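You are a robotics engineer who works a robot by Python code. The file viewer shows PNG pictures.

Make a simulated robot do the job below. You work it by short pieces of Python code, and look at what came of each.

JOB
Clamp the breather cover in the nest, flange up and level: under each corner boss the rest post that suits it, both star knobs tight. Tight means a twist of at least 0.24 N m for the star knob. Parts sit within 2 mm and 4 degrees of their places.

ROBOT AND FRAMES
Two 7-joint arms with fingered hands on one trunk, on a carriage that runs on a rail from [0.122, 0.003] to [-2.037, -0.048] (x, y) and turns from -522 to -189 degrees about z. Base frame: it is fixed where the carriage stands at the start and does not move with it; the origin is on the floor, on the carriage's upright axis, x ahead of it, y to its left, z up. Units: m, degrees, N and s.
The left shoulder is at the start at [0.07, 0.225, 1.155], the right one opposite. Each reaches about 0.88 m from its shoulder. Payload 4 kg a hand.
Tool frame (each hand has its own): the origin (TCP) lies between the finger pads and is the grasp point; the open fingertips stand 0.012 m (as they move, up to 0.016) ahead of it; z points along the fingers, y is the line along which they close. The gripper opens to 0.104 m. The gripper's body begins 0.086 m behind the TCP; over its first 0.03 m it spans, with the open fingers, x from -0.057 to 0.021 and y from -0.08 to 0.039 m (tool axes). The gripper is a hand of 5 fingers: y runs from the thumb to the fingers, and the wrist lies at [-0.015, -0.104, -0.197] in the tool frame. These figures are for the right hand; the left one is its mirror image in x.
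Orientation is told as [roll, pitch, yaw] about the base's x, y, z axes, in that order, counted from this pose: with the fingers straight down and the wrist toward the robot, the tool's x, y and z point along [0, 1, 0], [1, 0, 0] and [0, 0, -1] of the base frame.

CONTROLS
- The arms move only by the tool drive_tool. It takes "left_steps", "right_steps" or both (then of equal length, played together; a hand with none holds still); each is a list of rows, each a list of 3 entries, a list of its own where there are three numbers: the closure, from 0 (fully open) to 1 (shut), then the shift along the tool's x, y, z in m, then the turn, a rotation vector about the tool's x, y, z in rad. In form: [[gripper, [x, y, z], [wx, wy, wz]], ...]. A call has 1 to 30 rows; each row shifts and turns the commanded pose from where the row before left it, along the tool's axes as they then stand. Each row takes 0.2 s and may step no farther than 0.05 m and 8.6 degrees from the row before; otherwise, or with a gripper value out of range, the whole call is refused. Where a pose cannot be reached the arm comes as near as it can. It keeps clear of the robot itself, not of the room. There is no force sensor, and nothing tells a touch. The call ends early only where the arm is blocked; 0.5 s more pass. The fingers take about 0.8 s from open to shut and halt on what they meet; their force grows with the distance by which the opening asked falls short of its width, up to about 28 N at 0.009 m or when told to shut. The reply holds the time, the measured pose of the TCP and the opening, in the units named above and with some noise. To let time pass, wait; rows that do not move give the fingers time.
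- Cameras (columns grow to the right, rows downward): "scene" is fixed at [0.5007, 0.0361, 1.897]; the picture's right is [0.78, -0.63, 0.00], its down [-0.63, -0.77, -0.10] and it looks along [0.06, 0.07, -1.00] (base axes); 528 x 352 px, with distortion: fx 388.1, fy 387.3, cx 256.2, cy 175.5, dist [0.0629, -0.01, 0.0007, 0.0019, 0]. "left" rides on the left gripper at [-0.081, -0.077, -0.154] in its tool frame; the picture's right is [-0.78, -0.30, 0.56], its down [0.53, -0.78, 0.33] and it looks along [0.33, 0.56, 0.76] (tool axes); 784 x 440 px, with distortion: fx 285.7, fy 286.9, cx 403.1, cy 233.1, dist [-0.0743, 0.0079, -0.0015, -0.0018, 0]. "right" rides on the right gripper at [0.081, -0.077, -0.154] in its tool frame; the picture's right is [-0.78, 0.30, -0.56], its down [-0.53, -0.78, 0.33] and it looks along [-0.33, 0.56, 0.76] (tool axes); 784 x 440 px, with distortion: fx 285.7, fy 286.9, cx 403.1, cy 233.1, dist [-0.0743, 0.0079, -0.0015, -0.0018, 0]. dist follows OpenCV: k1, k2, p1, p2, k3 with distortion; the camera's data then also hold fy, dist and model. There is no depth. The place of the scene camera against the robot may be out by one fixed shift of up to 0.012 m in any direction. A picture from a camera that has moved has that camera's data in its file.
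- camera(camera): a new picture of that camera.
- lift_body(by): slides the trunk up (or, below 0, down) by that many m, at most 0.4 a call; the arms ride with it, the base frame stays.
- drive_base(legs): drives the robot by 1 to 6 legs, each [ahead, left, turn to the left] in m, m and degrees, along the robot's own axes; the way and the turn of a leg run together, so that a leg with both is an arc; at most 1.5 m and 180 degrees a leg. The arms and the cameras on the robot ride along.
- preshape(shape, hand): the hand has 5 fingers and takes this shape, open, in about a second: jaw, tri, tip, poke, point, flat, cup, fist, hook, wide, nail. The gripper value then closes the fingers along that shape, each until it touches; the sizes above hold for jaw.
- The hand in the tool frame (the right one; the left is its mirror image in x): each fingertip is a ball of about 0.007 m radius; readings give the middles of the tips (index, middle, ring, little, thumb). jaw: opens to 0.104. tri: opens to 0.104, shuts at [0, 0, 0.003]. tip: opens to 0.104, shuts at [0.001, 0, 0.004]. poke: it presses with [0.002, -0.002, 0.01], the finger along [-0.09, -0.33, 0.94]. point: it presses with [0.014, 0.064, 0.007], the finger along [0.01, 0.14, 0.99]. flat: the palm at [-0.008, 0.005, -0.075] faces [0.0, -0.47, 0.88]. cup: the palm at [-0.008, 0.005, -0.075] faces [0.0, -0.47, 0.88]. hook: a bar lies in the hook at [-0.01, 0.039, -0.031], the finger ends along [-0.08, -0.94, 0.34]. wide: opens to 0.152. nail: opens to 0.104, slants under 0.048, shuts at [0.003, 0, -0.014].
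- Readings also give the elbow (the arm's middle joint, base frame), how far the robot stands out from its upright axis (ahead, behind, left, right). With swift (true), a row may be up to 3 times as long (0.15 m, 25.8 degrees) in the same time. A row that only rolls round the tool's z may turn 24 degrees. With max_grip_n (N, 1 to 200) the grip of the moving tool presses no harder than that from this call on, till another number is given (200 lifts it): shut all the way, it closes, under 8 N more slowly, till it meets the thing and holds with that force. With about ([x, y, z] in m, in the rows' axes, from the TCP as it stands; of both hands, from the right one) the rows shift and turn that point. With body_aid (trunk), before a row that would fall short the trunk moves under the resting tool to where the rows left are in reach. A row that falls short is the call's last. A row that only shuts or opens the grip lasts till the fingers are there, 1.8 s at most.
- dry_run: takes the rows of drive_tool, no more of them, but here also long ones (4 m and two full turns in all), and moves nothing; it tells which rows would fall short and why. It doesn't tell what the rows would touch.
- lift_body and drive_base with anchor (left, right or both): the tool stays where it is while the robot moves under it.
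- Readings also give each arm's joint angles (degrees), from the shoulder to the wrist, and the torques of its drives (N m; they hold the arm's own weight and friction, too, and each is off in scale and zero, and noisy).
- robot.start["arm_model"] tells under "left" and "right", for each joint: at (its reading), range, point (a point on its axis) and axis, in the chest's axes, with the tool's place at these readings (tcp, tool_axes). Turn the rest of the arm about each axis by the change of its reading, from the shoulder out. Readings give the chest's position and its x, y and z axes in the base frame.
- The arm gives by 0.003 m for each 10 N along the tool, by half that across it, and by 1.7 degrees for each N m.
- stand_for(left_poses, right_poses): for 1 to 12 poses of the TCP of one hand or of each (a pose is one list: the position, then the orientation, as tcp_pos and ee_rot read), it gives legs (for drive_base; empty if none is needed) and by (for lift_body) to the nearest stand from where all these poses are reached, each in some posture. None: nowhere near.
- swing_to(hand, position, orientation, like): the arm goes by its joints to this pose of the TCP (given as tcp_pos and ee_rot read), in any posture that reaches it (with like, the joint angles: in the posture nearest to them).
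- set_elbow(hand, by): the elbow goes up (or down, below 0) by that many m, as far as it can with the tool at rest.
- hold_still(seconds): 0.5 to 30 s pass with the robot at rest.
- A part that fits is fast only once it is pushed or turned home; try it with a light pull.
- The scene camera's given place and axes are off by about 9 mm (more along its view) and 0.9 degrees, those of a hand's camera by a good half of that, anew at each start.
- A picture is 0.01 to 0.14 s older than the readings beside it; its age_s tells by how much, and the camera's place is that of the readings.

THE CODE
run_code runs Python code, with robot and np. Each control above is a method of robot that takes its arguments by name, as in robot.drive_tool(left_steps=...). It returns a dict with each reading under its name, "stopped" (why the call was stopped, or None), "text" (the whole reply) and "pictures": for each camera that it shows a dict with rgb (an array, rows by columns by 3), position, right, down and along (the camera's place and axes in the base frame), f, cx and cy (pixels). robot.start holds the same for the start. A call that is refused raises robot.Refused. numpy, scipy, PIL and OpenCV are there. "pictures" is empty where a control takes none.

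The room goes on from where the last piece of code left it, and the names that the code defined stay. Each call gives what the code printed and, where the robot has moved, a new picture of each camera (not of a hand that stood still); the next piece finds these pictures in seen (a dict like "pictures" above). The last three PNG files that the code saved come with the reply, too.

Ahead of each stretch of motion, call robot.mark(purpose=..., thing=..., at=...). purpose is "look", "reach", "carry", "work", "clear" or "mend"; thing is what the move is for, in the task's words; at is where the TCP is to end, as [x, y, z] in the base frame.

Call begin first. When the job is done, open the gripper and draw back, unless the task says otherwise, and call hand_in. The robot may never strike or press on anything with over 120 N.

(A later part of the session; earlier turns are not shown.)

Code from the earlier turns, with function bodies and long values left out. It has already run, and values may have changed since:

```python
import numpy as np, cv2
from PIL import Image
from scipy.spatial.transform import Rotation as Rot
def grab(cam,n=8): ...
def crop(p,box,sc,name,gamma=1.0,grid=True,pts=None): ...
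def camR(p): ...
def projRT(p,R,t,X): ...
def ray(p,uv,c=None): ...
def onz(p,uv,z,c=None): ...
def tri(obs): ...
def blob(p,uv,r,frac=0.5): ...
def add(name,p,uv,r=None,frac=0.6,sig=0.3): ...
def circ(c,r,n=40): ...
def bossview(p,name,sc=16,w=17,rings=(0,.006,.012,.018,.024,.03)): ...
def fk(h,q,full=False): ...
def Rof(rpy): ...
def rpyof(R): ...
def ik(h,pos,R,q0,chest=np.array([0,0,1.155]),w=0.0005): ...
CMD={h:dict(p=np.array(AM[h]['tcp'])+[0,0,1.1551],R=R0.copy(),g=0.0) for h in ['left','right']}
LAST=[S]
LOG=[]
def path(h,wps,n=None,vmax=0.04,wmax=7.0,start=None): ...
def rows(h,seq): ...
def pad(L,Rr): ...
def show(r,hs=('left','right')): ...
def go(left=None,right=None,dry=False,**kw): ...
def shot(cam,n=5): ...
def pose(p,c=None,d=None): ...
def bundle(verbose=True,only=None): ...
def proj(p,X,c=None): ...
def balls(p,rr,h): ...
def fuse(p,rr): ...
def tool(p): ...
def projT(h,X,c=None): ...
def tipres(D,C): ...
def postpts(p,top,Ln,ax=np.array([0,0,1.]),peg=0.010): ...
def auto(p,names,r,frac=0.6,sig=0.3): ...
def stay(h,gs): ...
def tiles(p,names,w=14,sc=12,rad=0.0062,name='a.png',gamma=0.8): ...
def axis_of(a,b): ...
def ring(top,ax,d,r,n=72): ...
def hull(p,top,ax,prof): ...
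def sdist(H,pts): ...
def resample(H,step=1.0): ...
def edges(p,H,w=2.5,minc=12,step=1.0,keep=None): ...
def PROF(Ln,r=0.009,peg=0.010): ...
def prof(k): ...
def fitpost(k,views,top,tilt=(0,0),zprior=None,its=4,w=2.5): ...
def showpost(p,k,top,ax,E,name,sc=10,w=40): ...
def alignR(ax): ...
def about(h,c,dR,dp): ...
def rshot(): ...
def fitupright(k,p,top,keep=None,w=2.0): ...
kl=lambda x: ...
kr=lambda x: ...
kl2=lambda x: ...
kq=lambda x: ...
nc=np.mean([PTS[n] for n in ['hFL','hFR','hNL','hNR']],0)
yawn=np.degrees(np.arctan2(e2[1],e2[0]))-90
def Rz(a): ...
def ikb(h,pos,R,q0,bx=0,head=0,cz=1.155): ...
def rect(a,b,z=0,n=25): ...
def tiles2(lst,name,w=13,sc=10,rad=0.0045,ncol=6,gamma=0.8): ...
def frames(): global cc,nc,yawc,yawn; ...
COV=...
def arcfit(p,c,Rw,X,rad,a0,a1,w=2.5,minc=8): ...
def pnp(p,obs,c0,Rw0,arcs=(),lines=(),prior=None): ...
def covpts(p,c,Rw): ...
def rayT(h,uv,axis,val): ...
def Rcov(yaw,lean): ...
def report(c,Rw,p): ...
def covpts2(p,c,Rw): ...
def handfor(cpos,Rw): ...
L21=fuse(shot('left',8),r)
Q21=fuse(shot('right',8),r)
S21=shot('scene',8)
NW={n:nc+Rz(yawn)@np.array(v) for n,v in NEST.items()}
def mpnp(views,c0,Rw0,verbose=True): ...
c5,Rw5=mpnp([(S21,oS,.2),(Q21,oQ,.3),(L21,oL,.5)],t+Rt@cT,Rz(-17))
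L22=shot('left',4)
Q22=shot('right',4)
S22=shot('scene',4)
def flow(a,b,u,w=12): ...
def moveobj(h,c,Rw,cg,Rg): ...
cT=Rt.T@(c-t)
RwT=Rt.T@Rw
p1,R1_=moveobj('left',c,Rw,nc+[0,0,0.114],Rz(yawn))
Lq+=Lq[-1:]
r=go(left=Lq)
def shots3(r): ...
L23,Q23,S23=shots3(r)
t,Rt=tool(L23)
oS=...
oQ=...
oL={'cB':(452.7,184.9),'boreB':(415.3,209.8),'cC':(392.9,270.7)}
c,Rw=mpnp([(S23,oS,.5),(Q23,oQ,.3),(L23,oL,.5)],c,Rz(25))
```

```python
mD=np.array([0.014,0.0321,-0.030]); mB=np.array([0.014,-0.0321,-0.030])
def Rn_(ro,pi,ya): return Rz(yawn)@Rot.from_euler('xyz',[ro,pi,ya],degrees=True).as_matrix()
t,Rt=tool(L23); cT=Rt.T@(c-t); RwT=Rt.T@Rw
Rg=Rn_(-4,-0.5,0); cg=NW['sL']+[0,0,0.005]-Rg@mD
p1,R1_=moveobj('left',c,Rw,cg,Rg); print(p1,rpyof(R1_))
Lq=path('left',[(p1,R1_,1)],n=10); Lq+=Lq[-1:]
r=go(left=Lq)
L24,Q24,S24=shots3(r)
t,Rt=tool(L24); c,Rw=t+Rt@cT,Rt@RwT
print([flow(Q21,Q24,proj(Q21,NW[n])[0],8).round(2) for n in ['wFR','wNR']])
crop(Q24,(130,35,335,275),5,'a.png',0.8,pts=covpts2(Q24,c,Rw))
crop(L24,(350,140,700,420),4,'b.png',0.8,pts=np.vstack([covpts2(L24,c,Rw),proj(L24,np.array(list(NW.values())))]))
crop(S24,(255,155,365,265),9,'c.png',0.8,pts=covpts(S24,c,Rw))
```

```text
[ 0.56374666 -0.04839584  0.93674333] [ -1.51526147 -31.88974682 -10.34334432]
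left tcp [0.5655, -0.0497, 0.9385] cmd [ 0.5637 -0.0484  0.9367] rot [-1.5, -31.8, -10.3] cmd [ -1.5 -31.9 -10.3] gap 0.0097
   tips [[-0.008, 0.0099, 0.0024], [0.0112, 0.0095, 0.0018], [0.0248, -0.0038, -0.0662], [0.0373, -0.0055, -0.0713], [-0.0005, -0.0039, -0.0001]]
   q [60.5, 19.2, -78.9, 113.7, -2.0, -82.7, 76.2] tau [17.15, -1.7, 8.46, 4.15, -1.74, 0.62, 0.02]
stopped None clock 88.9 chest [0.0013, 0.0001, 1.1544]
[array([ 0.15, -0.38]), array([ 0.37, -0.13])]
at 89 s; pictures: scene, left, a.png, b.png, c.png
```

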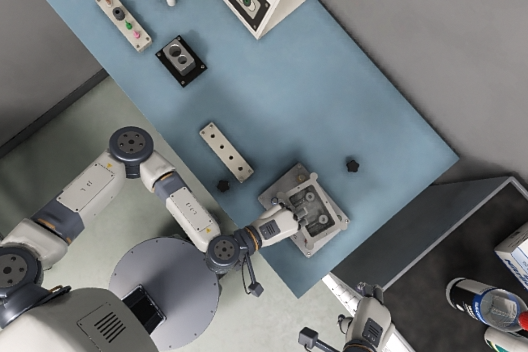

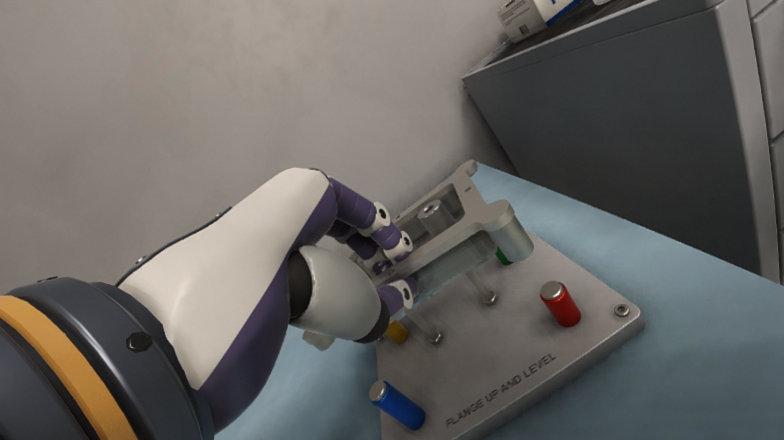

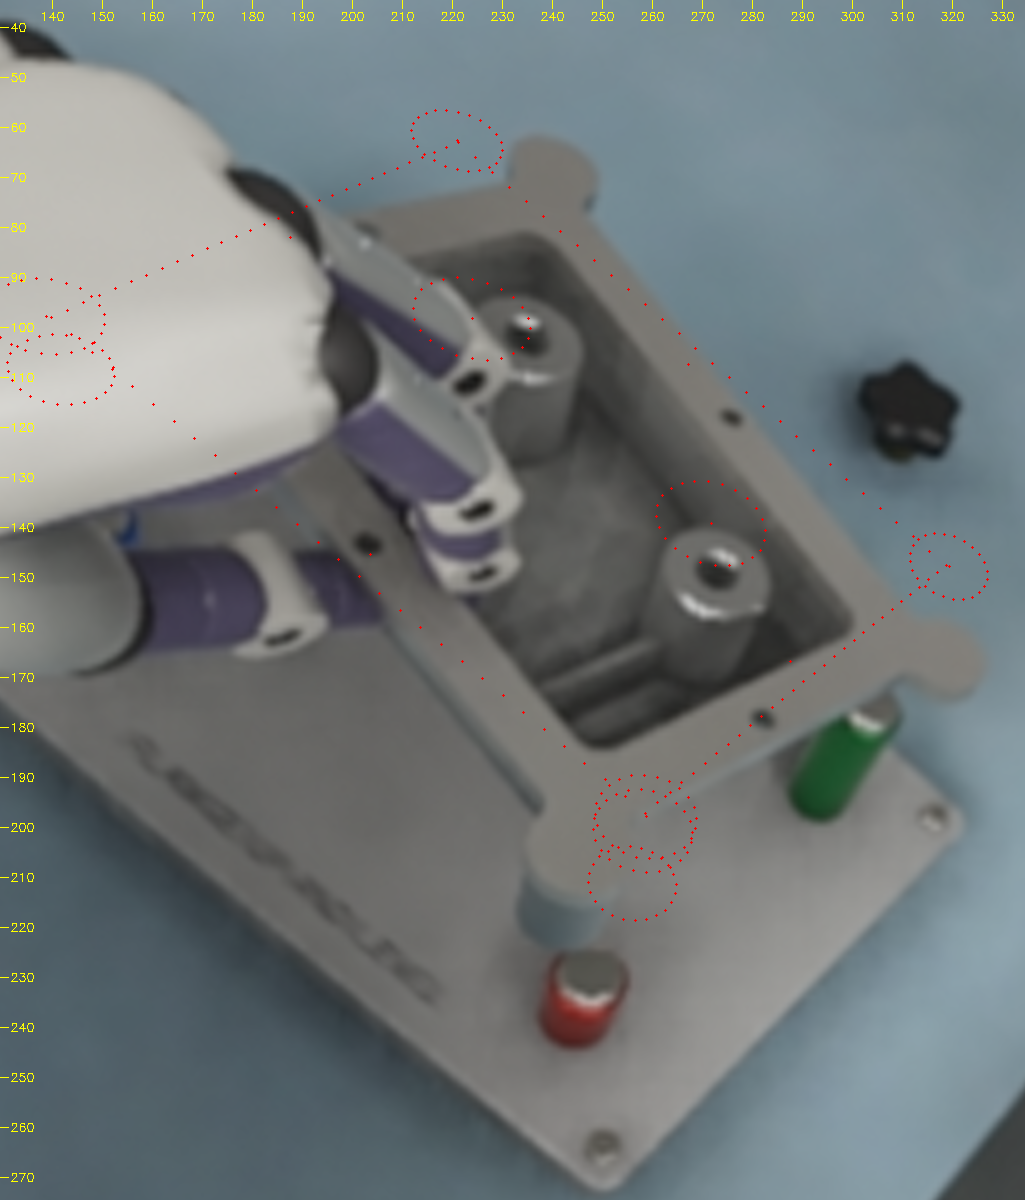

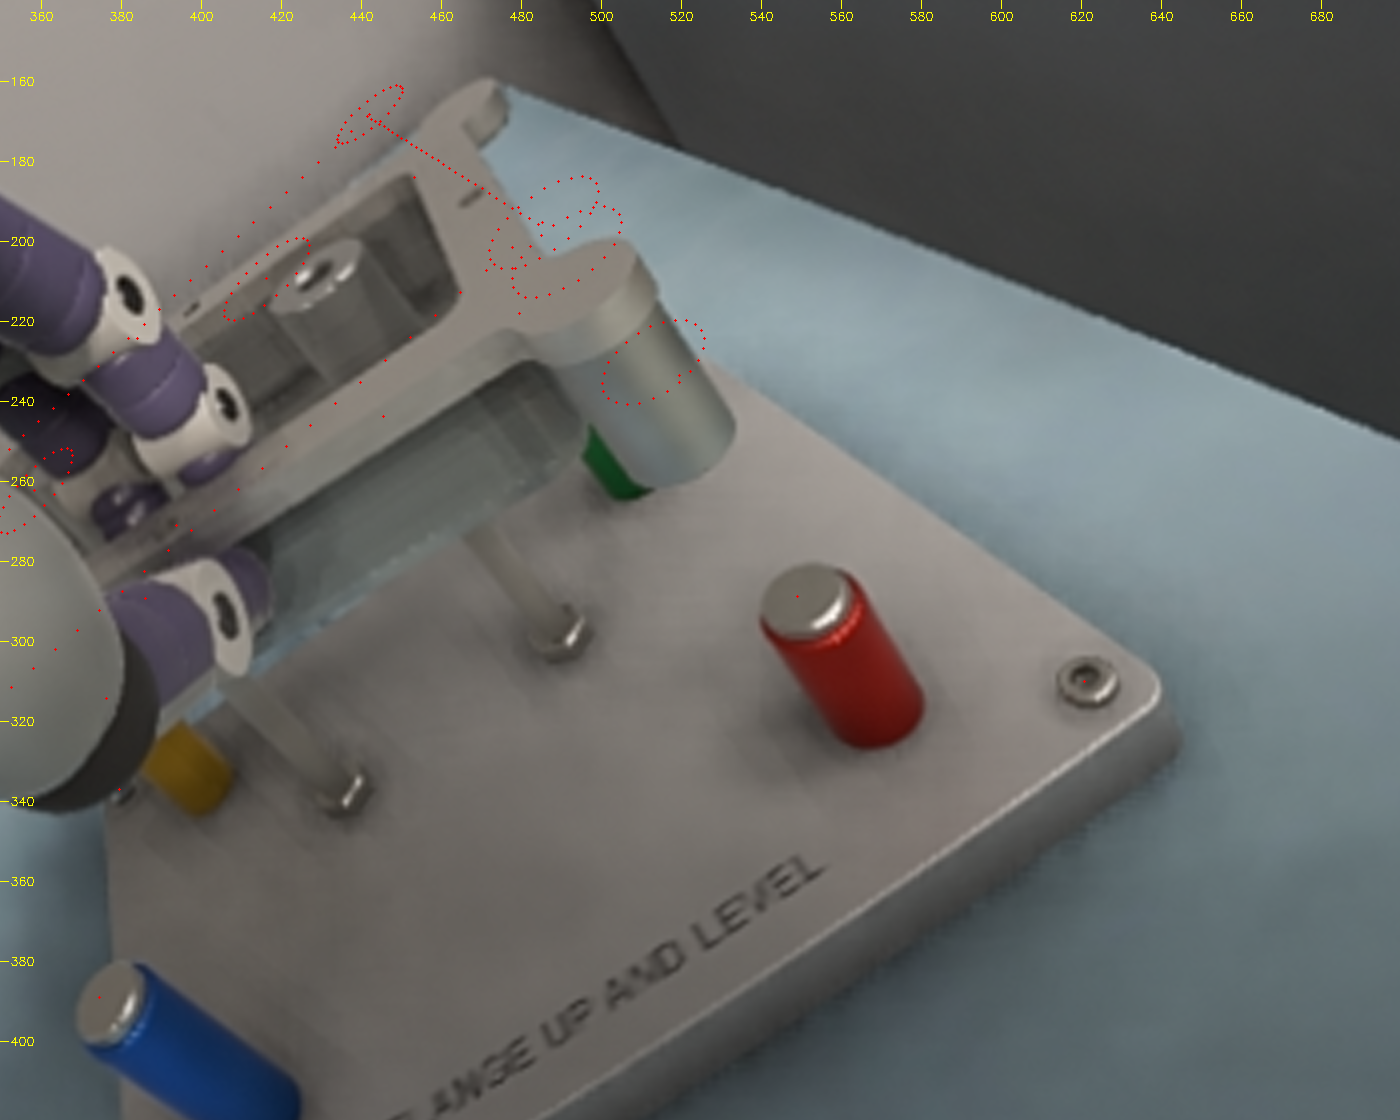

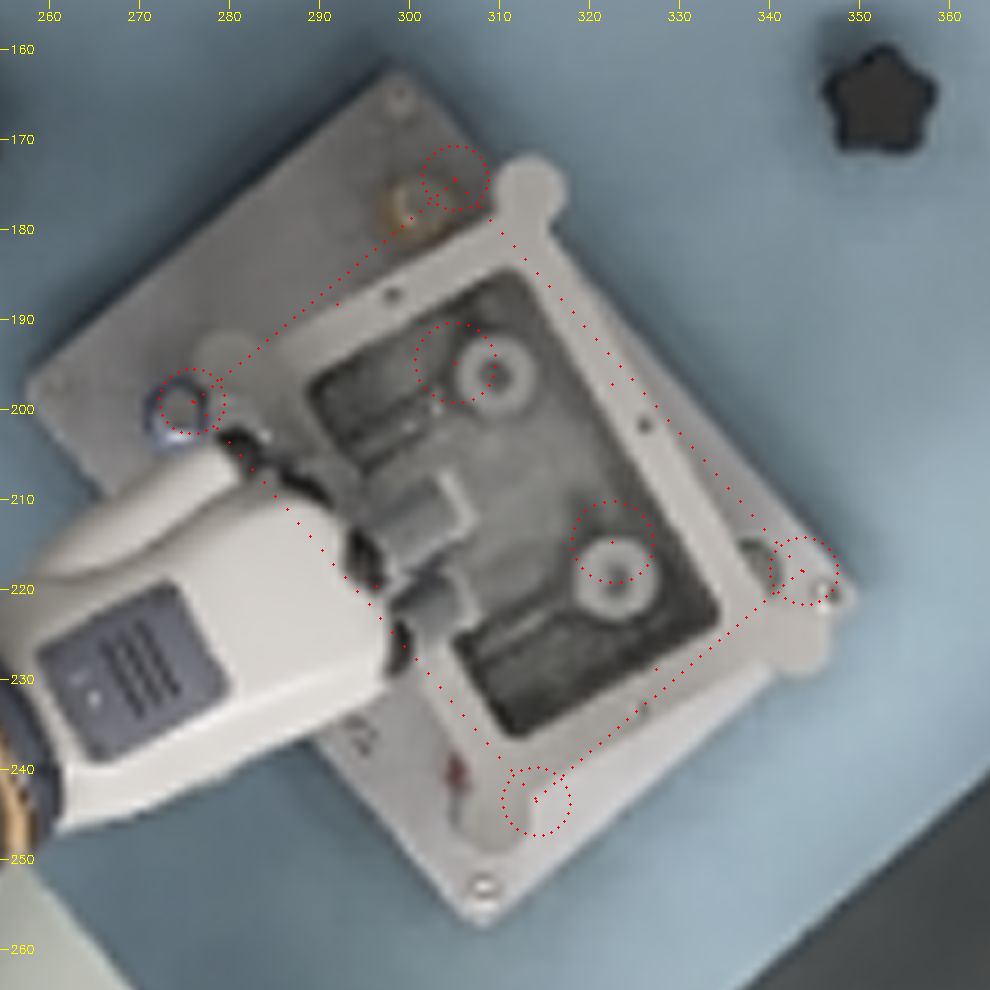

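```python
def track(Q,c,Rw,span=30):
    """cover pose from the right picture's small flange holes, searching the swivel angle"""
    g=cv2.GaussianBlur(Q['rgb'].mean(2).astype(np.float32),(0,0),1.2); gb=cv2.GaussianBlur(g,(0,0),4); D=g-gb
    piv=c+Rw@[-0.038,0,-0.012]; a=Rw@np.array([-0.29,-0.05,0.955]); best=None
    X=np.array([COV[n] for n in ['cA','cB','cC']])
    for ang in np.arange(-span,span+.1,0.5):
        dR=Rot.from_rotvec(a*np.radians(ang)).as_matrix(); c2=piv+dR@(c-piv); R2=dR@Rw
        U=proj(Q,c2+X@R2.T); sc=0
        for u in U:
            x,y=int(round(u[0])),int(round(u[1])); sc+=D[y-2:y+3,x-2:x+3].min()
        if best is None or sc<best[0]: best=(sc,ang,c2,R2)
    return best
b=track(Q24,c,Rw); print(b[:2])
ims=[]
for i in range(4):
    r=robot.hold_still(seconds=0.5); LAST[0]=r; LOG.append(r)
    Q=shot('right',2); Q['position']=Q21['position'].copy()
    for k in ['right','down','along']: Q[k]=Q21[k]
    b=track(Q,c,Rw); print(r['clock'],b[:2],[r['left_fingertips'][i] for i in (0,1,4)],r['left_finger_gap'])
    ims.append(crop(Q,(160,40,335,240),3,None,0.8,pts=covpts(Q,b[2],b[3])))
Image.fromarray(np.vstack([np.hstack(ims[:2]),np.hstack(ims[2:])])).save('a.png')
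```

```text
(np.float32(-80.47034), np.float64(-11.5))
89.4 (np.float32(-85.76989), np.float64(-11.5)) [[-0.008, 0.0099, 0.0024], [0.0112, 0.0095, 0.0018], [-0.0005, -0.0039, -0.0001]] 0.0097
89.9 (np.float32(-86.19339), np.float64(-11.5)) [[-0.008, 0.0099, 0.0024], [0.0112, 0.0095, 0.0018], [-0.0005, -0.0039, -0.0001]] 0.0097
90.4 (np.float32(-79.39775), np.float64(-9.0)) [[-0.0048, 0.0094, 0.0017], [0.0112, 0.0095, 0.0018], [0.0013, -0.0036, 0.0001]] 0.0105
91.0 (np.float32(-76.20874), np.float64(-9.0)) [[-0.0048, 0.0094, 0.0017], [0.0112, 0.0095, 0.0018], [0.0013, -0.0036, 0.0001]] 0.0105
at 91 s; pictures: scene, a.png
```

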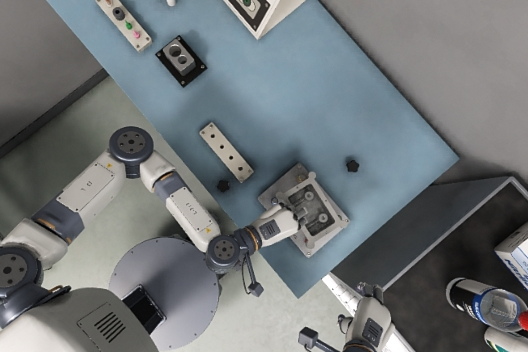

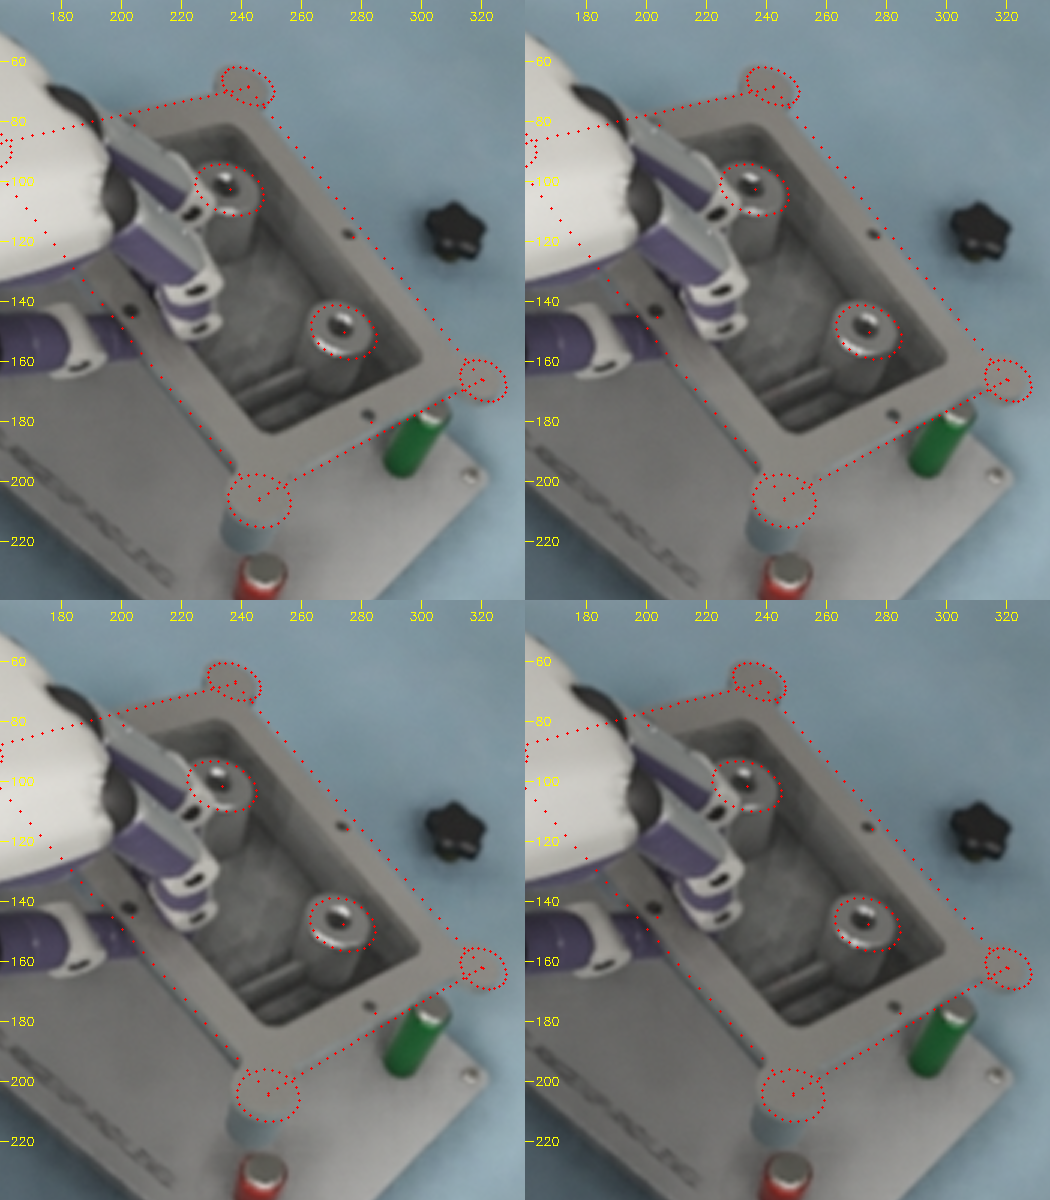

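```python
def regQ(Q):
    """shift the resting right camera's axes so that the nest's screws and posts fall where they did in Q21"""
    fl=[flow(Q21,Q,proj(Q21,NW[n])[0],8) for n in ['wFR','wNR']]; return np.nanmean(fl,0)
def measure(r,c,Rw,span=20,useL=True,pics=True):
    L,Q,S_=shots3(r); off=regQ(Q); off=np.nan_to_num(off)
    if np.abs(off).max()>2: off*=0
    _,ang,c,Rw=track(Q,c,Rw,span)
    oQ={n:blob(Q,proj(Q,c+Rw@np.array(COV[n]))[0],4.5)-off for n in ['cA','cB','cC']}
    c,Rw=mpnp([(Q,oQ,.3)],c,Rw,False) if False else (c,Rw)
    oS={n:blob(S_,proj(S_,c+Rw@np.array(COV[n]))[0]+[.5,.2],3.2) for n in ['boreB','boreD']}
    return L,Q,S_,oQ,oS,c,Rw,off
L25,Q25,S25,oQ,oS,c,Rw,off=measure(r,b[2],b[3]); print(off,oQ,oS)
crop(Q25,(170,45,335,245),6,'a.png',0.8,pts=np.array(list(oQ.values()))+off)
crop(L25,(370,140,560,310),7,'b.png',0.8)
```

```text
[ 0.31195831 -0.2233963 ] {'cA': array([273.42147092, 115.54064306]), 'cB': array([282.4076883 , 175.34170741]), 'cC': array([202.39316362, 142.55675533])} {'boreB': array([322.95751074, 217.73691931]), 'boreD': array([308.27205764, 195.40877623])}
at 91 s; pictures: a.png, b.png
```

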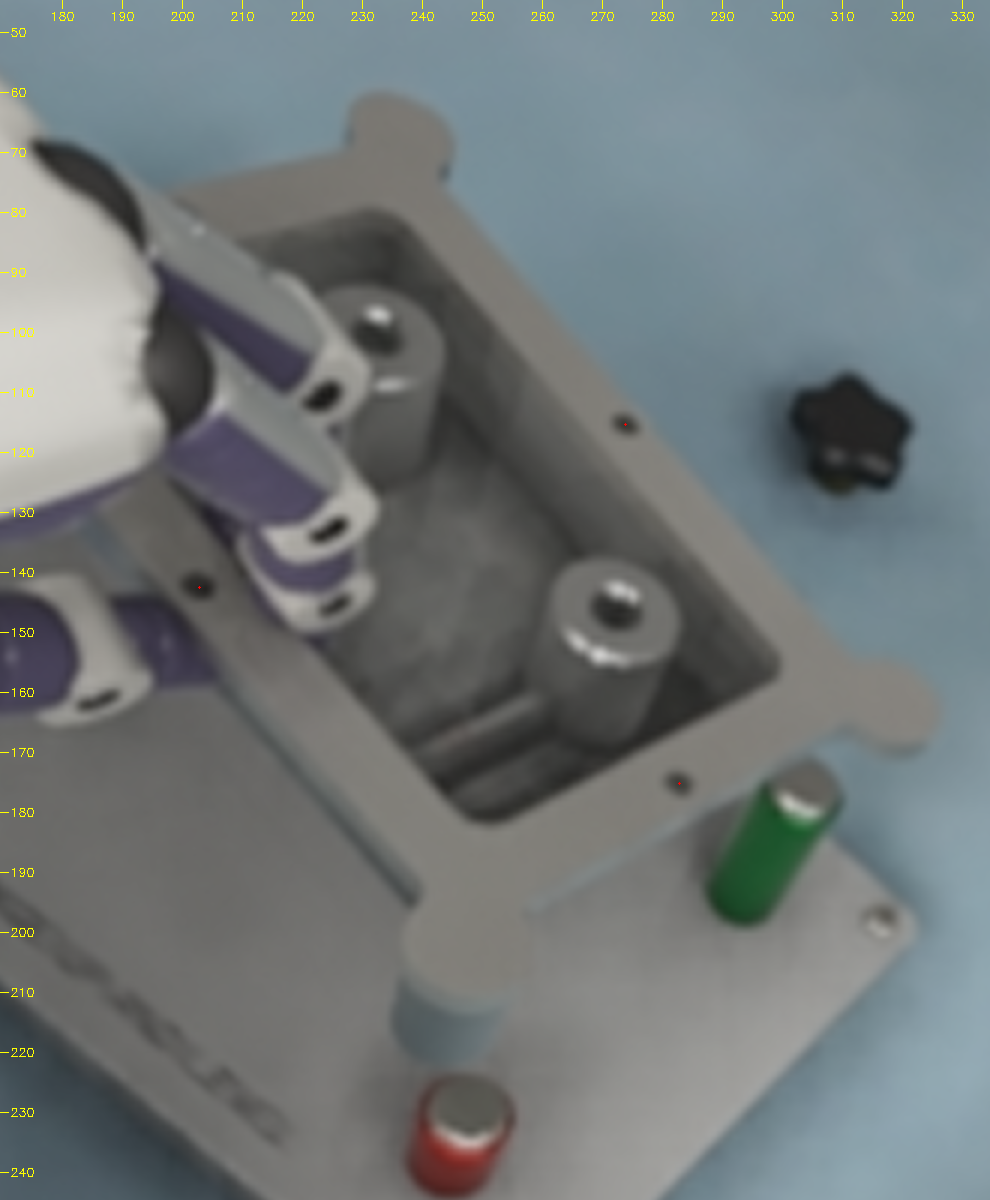

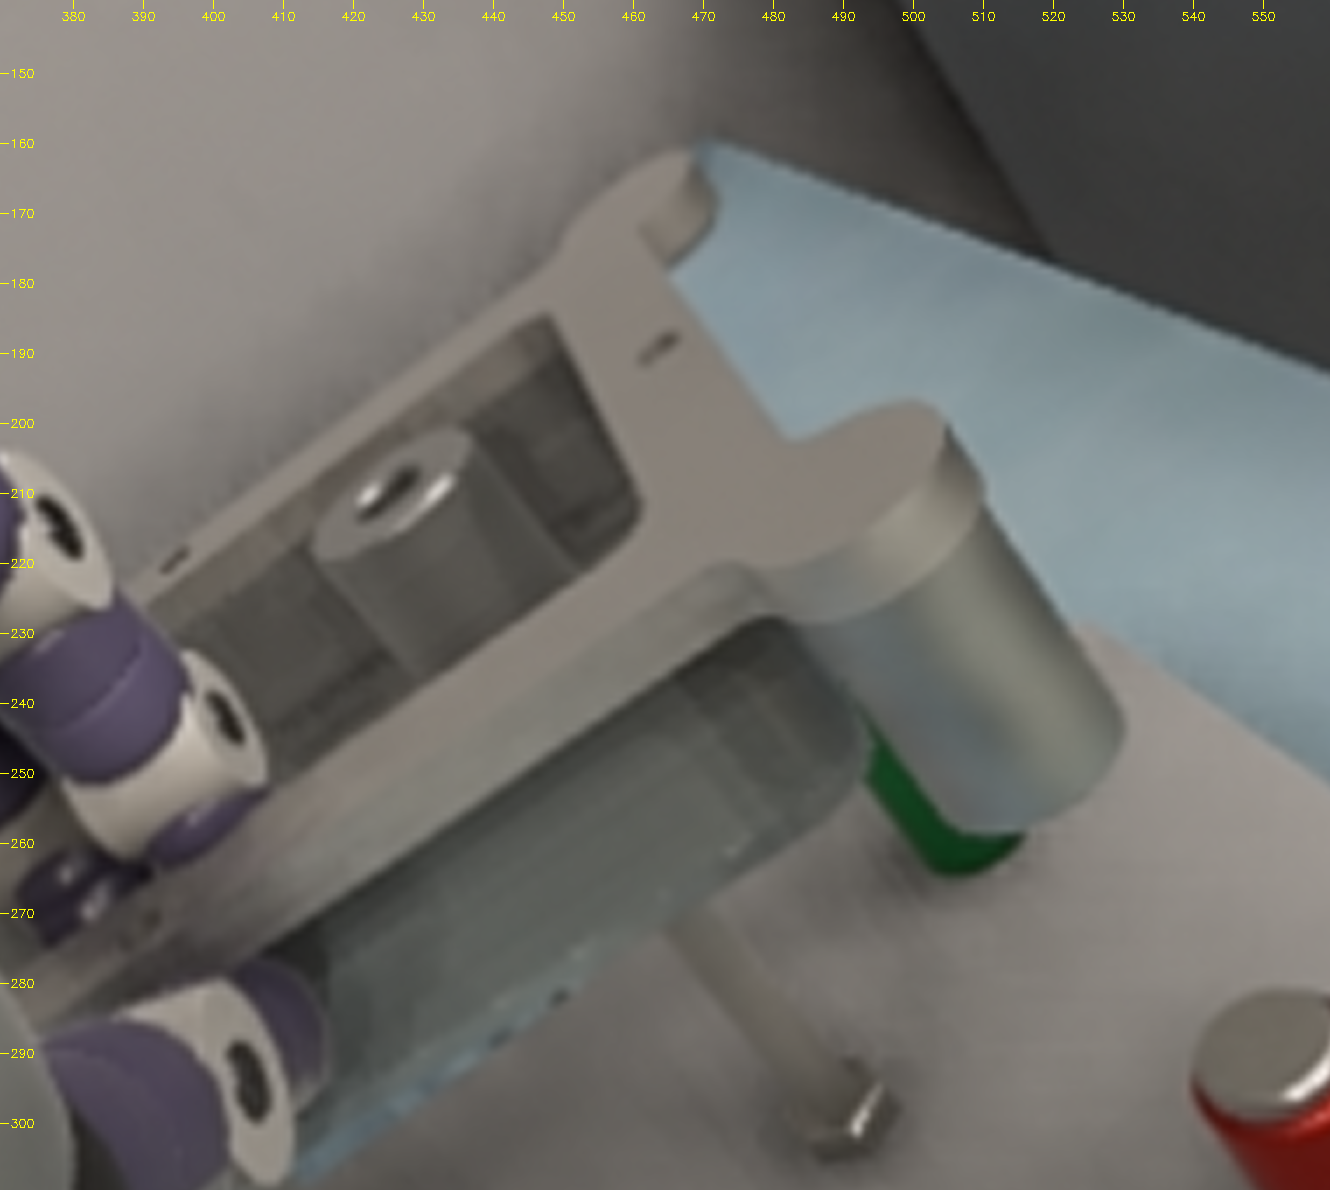

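```python
oL={'cA':(394.4,219.6),'cB':(463.6,189.4),'boreB':(425,209.9),'cC':(389.6,272.6)}
oQ['boreB']=np.array((272.3,145.7))-off; oQ['boreD']=np.array((232.3,100))-off
SB=np.array([0.55,0.15])
def fit3(L,Q,S_,oL,oQ,oS,c,Rw):
    c,Rw=mpnp([(S_,{k:v-SB for k,v in oS.items()},.3),(Q,oQ,.3),(L,oL,.5)],c,Rw)
    for n,m,sn in (('D',mD,'sL'),('B',mB,'sR')): print('mouth',n,'minus stud top (mm, nest frame)',((c+Rw@m-NW[sn])@Rz(yawn)*1000).round(1))
    return c,Rw
c,Rw=fit3(L25,Q25,S25,oL,oQ,oS,c,Rw); report(c,Rw,L25)
tiles2([(L25,NW[n]) for n in ['wNR','tNR','tNL']]+[(L25,NW[n]-[0,0,.073]) for n in ['sL','sR']],'a.png',ncol=5,w=16,sc=9,rad=0.0045)
```

```text
cover in nest frame (mm) [  2.5  -2.4 112.3] rpy [-1.22  1.8  -8.4 ] sd [0.26 0.14 0.27] [0.32 0.32 0.22]
   scene {'boreB': [-0.0, -0.1], 'boreD': [0.5, -0.0]}
   right {'cA': [0.0, -0.2], 'cB': [0.3, 0.1], 'cC': [-0.4, -0.1], 'boreB': [0.1, 0.3], 'boreD': [-0.0, 0.0]}
   left {'cA': [-0.0, 0.2], 'cB': [0.0, -0.1], 'boreB': [-0.1, 0.1], 'cC': [-0.1, 0.1]}
mouth D minus stud top (mm, nest frame) [ 5.9 -5.3  4.2]
mouth B minus stud top (mm, nest frame) [-3.4 -4.6  5.5]
centre in tool [0.0046 0.0403 0.012 ] rel rpy [ 2.6 33.3  4.9]
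0 [-32.   -7.1  -8.4]
1 [-30.7   8.8  -8.4]
4 [-43.3  -0.2 -14.2]
 [620.7 310.2];  [549.2 288.8];  [374.5 389. ];  [434.2 336.6];  [488.9 297.6];
at 91 s; pictures: a.png
```

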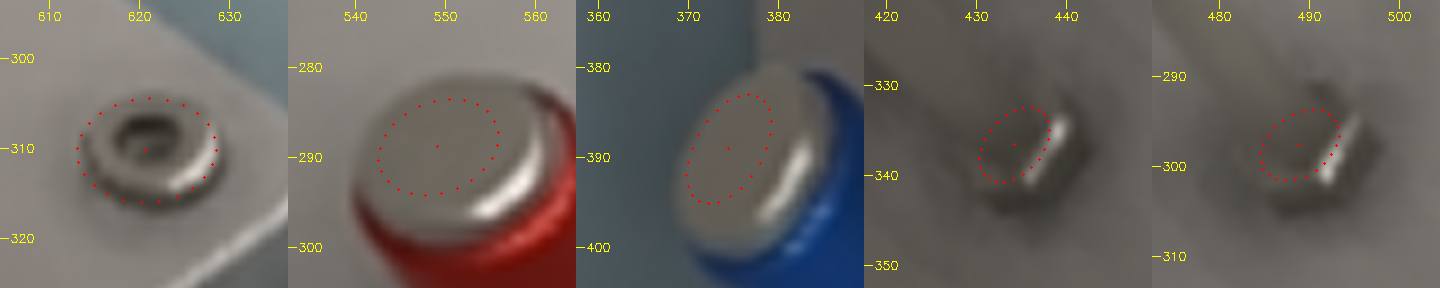

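```python
mM=(mD+mB)/2; sM=(NW['sL']+NW['sR'])/2
t,Rt=tool(L25); cT=Rt.T@(c-t); RwT=Rt.T@Rw
Rg=Rn_(-1.2,0.3,0); cg=sM+[0,0,0.004]-Rg@mM
p1,R1_=moveobj('left',c,Rw,cg,Rg); print(p1,rpyof(R1_))
Lq=path('left',[(p1,R1_,1)],n=5)
r=go(left=Lq)
L_=fuse(shot('left',1),r); t,Rt=tool(L_)
L26,Q26,S26,oQ,oS,c,Rw,off=measure(r,t+Rt@cT,Rt@RwT); print(off,oQ,oS)
crop(Q26,(150,45,335,245),6,'a.png',0.8,pts=np.array(list(oQ.values()))+off)
crop(L26,(370,140,560,310),7,'b.png',0.8,pts=proj(L26,c+np.array(list(COV.values()))@Rw.T))
```

```text
[ 0.5615811  -0.051707    0.93440881] [ -1.38569837 -33.38921708  -2.0131323 ]
left tcp [0.5619, -0.0523, 0.9358] cmd [ 0.5616 -0.0517  0.9344] rot [-1.6, -33.3, -1.7] cmd [ -1.4 -33.4  -2. ] gap 0.0105
   tips [[-0.0048, 0.0094, 0.0017], [0.0112, 0.0095, 0.0018], [0.0248, -0.0038, -0.0662], [0.0373, -0.0055, -0.0713], [0.0013, -0.0036, 0.0001]]
   q [58.7, 14.0, -79.7, 111.3, -8.4, -92.4, 79.4] tau [16.98, -3.54, 7.16, 4.62, -1.88, 0.44, 0.0]
stopped None clock 92.4 chest [0.0013, 0.0003, 1.1544]
[ 0.36273193 -0.18524933] {'cA': array([264.71489766, 110.8122461 ]), 'cB': array([284.03973151, 170.96039418]), 'cC': array([201.14737368, 148.38721421])} {'boreB': array([321.47783183, 215.55257496]), 'boreD': array([304.17927998, 195.72645421])}
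at 92 s; pictures: scene, left, a.png, b.png
```

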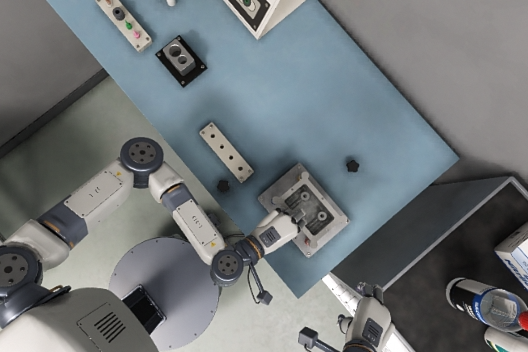

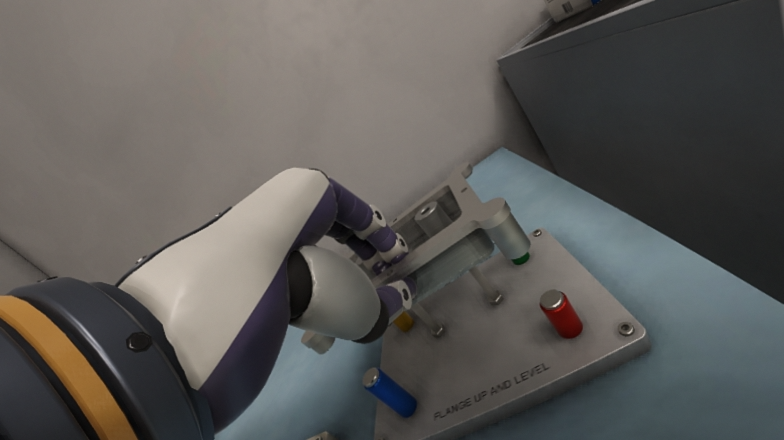

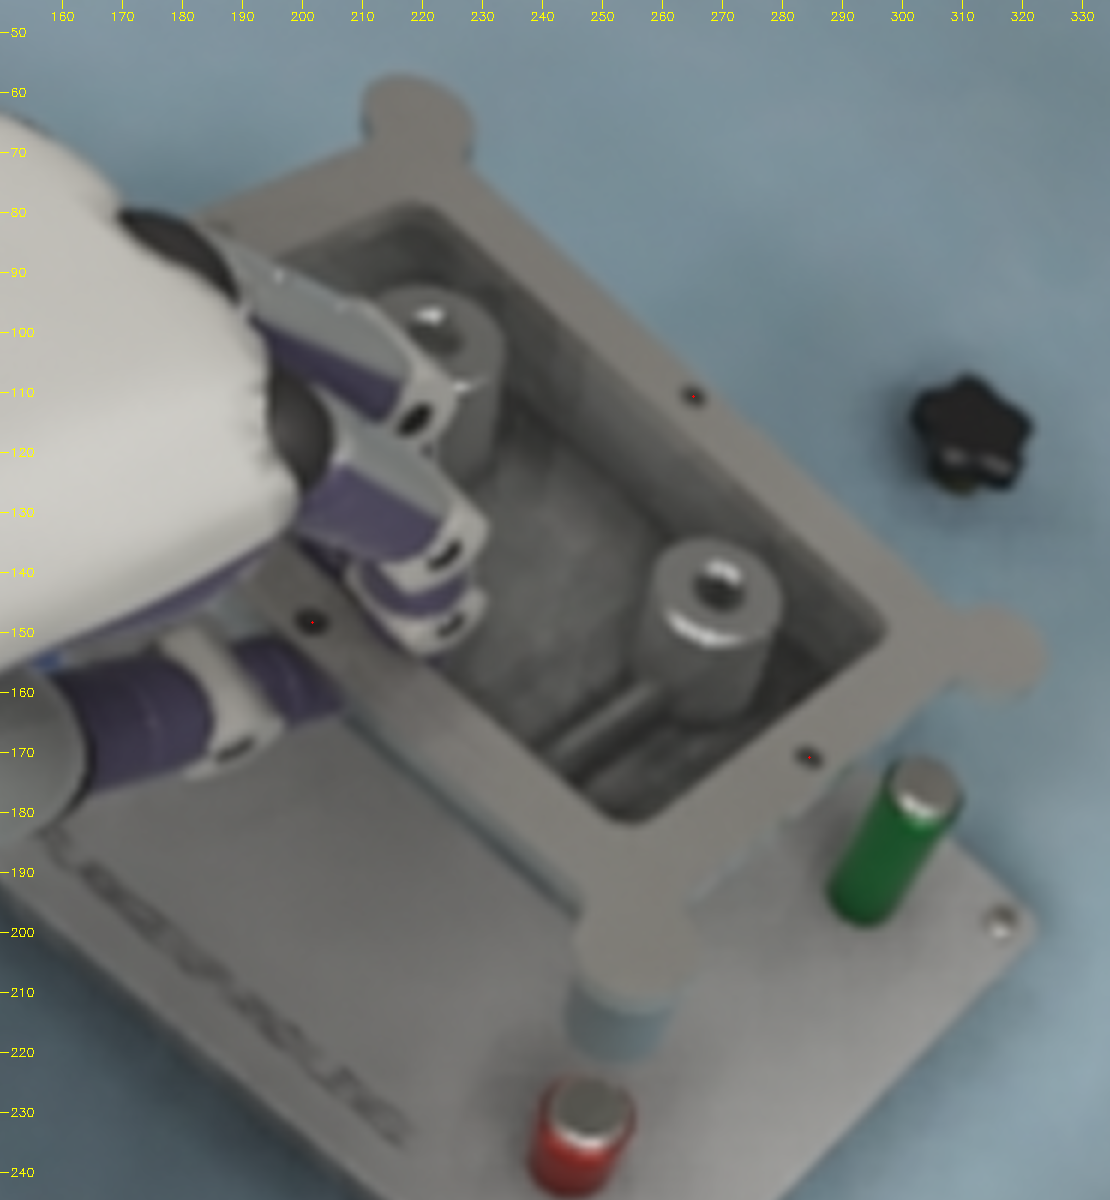

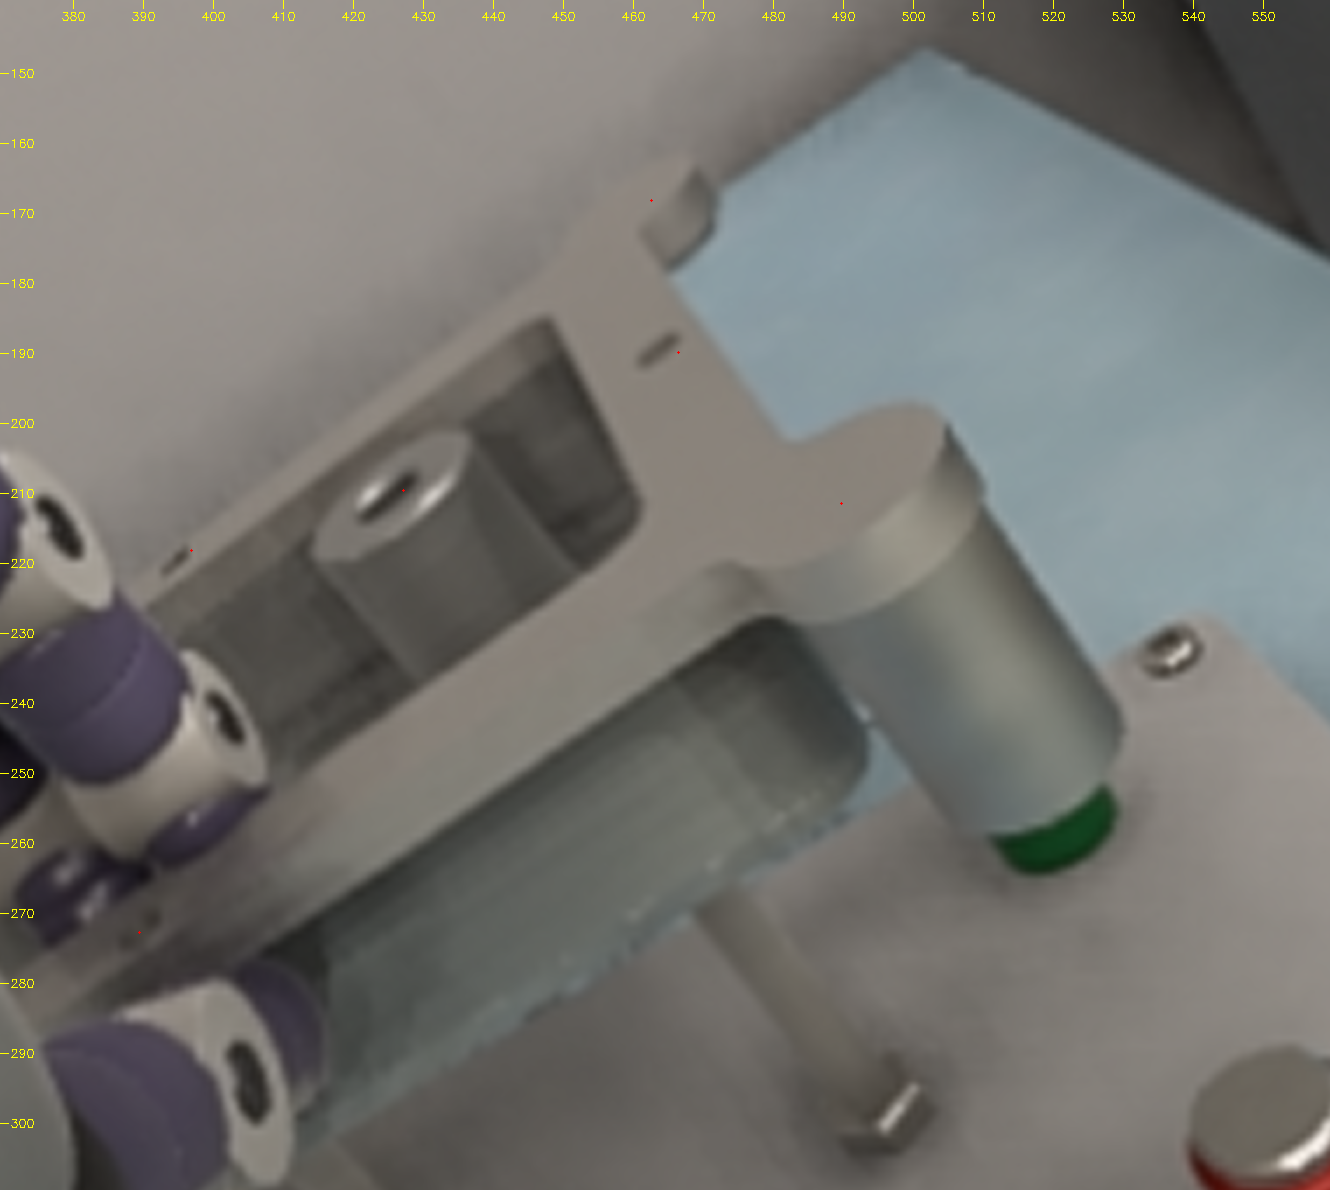

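```python
print([flow(L25,L26,u,7).round(2) for u in oL.values()])
oQ['boreB']=np.array((269.2,142.3))-off; oQ['boreD']=np.array((221.9,99.6))-off
c,Rw=fit3(L26,Q26,S26,oL,oQ,oS,c,Rw)
c_,Rw_=mpnp([(Q26,oQ,.3),(L26,oL,.5)],c,Rw)
tiles2([(L26,NW[n]) for n in ['wNR','wFR','tNR','tNL']],'a.png',ncol=4,w=16,sc=9,rad=0.0045)
```

```text
[array([0.14, 0.17]), array([-0.13,  0.38]), array([-0.01,  0.22]), array([-0.08,  0.  ])]
cover in nest frame (mm) [ -1.1   1.2 111. ] rpy [-1.5   0.04 -0.08] sd [0.28 0.16 0.3 ] [0.36 0.41 0.26]
   scene {'boreB': [0.3, 0.1], 'boreD': [0.4, -0.1]}
   right {'cA': [-0.1, -0.8], 'cB': [-0.0, -0.1], 'cC': [-0.7, -0.4], 'boreB': [0.0, 0.0], 'boreD': [-0.2, 0.0]}
   left {'cA': [0.5, 0.1], 'cB': [0.5, -0.3], 'boreB': [0.4, -0.0], 'cC': [0.8, -0.1]}
mouth D minus stud top (mm, nest frame) [-1.2  0.4  3.2]
mouth B minus stud top (mm, nest frame) [-1.3  0.5  4.9]
cover in nest frame (mm) [ -1.    1.3 111. ] rpy [-1.51  0.03 -0.11] sd [0.3  0.18 0.32] [0.36 0.42 0.26]
   right {'cA': [-0.0, -0.7], 'cB': [0.0, -0.1], 'cC': [-0.7, -0.4], 'boreB': [0.0, 0.0], 'boreD': [-0.1, 0.0]}
   left {'cA': [0.5, 0.0], 'cB': [0.5, -0.2], 'boreB': [0.4, -0.0], 'cC': [0.8, -0.1]}
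 [625.2 327.5];  [536.7 232.3];  [549.9 297.3];  [369.2 374.8];
at 92 s; pictures: a.png
```

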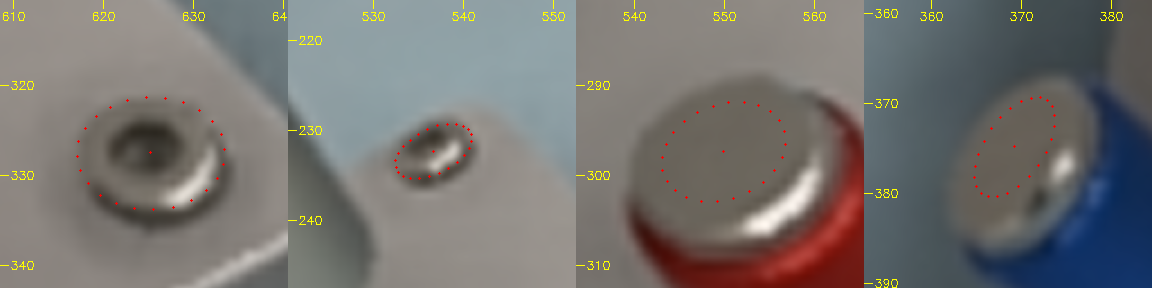

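```python
t,Rt=tool(L26); cT=Rt.T@(c-t); RwT=Rt.T@Rw
p1=CMD['left']['p']+Rz(yawn)@[0.0011,-0.0004,0]; R1_=CMD['left']['R']
Lq=[(p1+[0,0,-d],R1_,1) for d in (0.001,0.003,0.006,0.009,0.012)]
r=go(left=Lq)
L_=fuse(shot('left',1),r); t,Rt=tool(L_)
L27,Q27,S27,oQ,oS,c,Rw,off=measure(r,t+Rt@cT,Rt@RwT); print(off,oQ,oS)
print([flow(L26,L27,u,7).round(2) for u in oL.values()])
crop(Q27,(150,45,335,245),6,'a.png',0.8,pts=covpts2(Q27,t+Rt@cT,Rt@RwT))
crop(L27,(370,140,560,310),7,'b.png',0.8,pts=covpts2(L27,t+Rt@cT,Rt@RwT))
```

```text
left tcp [0.5644, -0.0533, 0.9224] cmd [ 0.5627 -0.0521  0.9224] rot [-1.2, -33.3, -2.1] cmd [ -1.4 -33.4  -2. ] gap 0.0104
   tips [[-0.0066, 0.0093, 0.002], [0.0142, 0.0093, 0.0022], [0.0248, -0.0038, -0.0662], [0.0373, -0.0055, -0.0713], [0.0018, -0.0043, 0.0002]]
   q [58.2, 14.1, -81.2, 110.2, -9.4, -91.3, 80.6] tau [16.53, -3.38, 7.55, 4.74, -1.96, 0.36, -0.01]
stopped None clock 93.9 chest [0.0011, 0.0006, 1.1563]
[ 0.15937805 -0.2889328 ] {'cA': array([263.55484799, 118.18761256]), 'cB': array([282.12056184, 177.03887263]), 'cC': array([202.18177727, 155.86514528])} {'boreB': array([321.07855573, 215.48865697]), 'boreD': array([304.21196912, 195.78959196])}
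[array([ 0.82, -0.74]), array([-0.09,  0.08]), array([-0.09,  0.04]), array([-2.18,  1.11])]
at 94 s; pictures: scene, left, a.png, b.png
```

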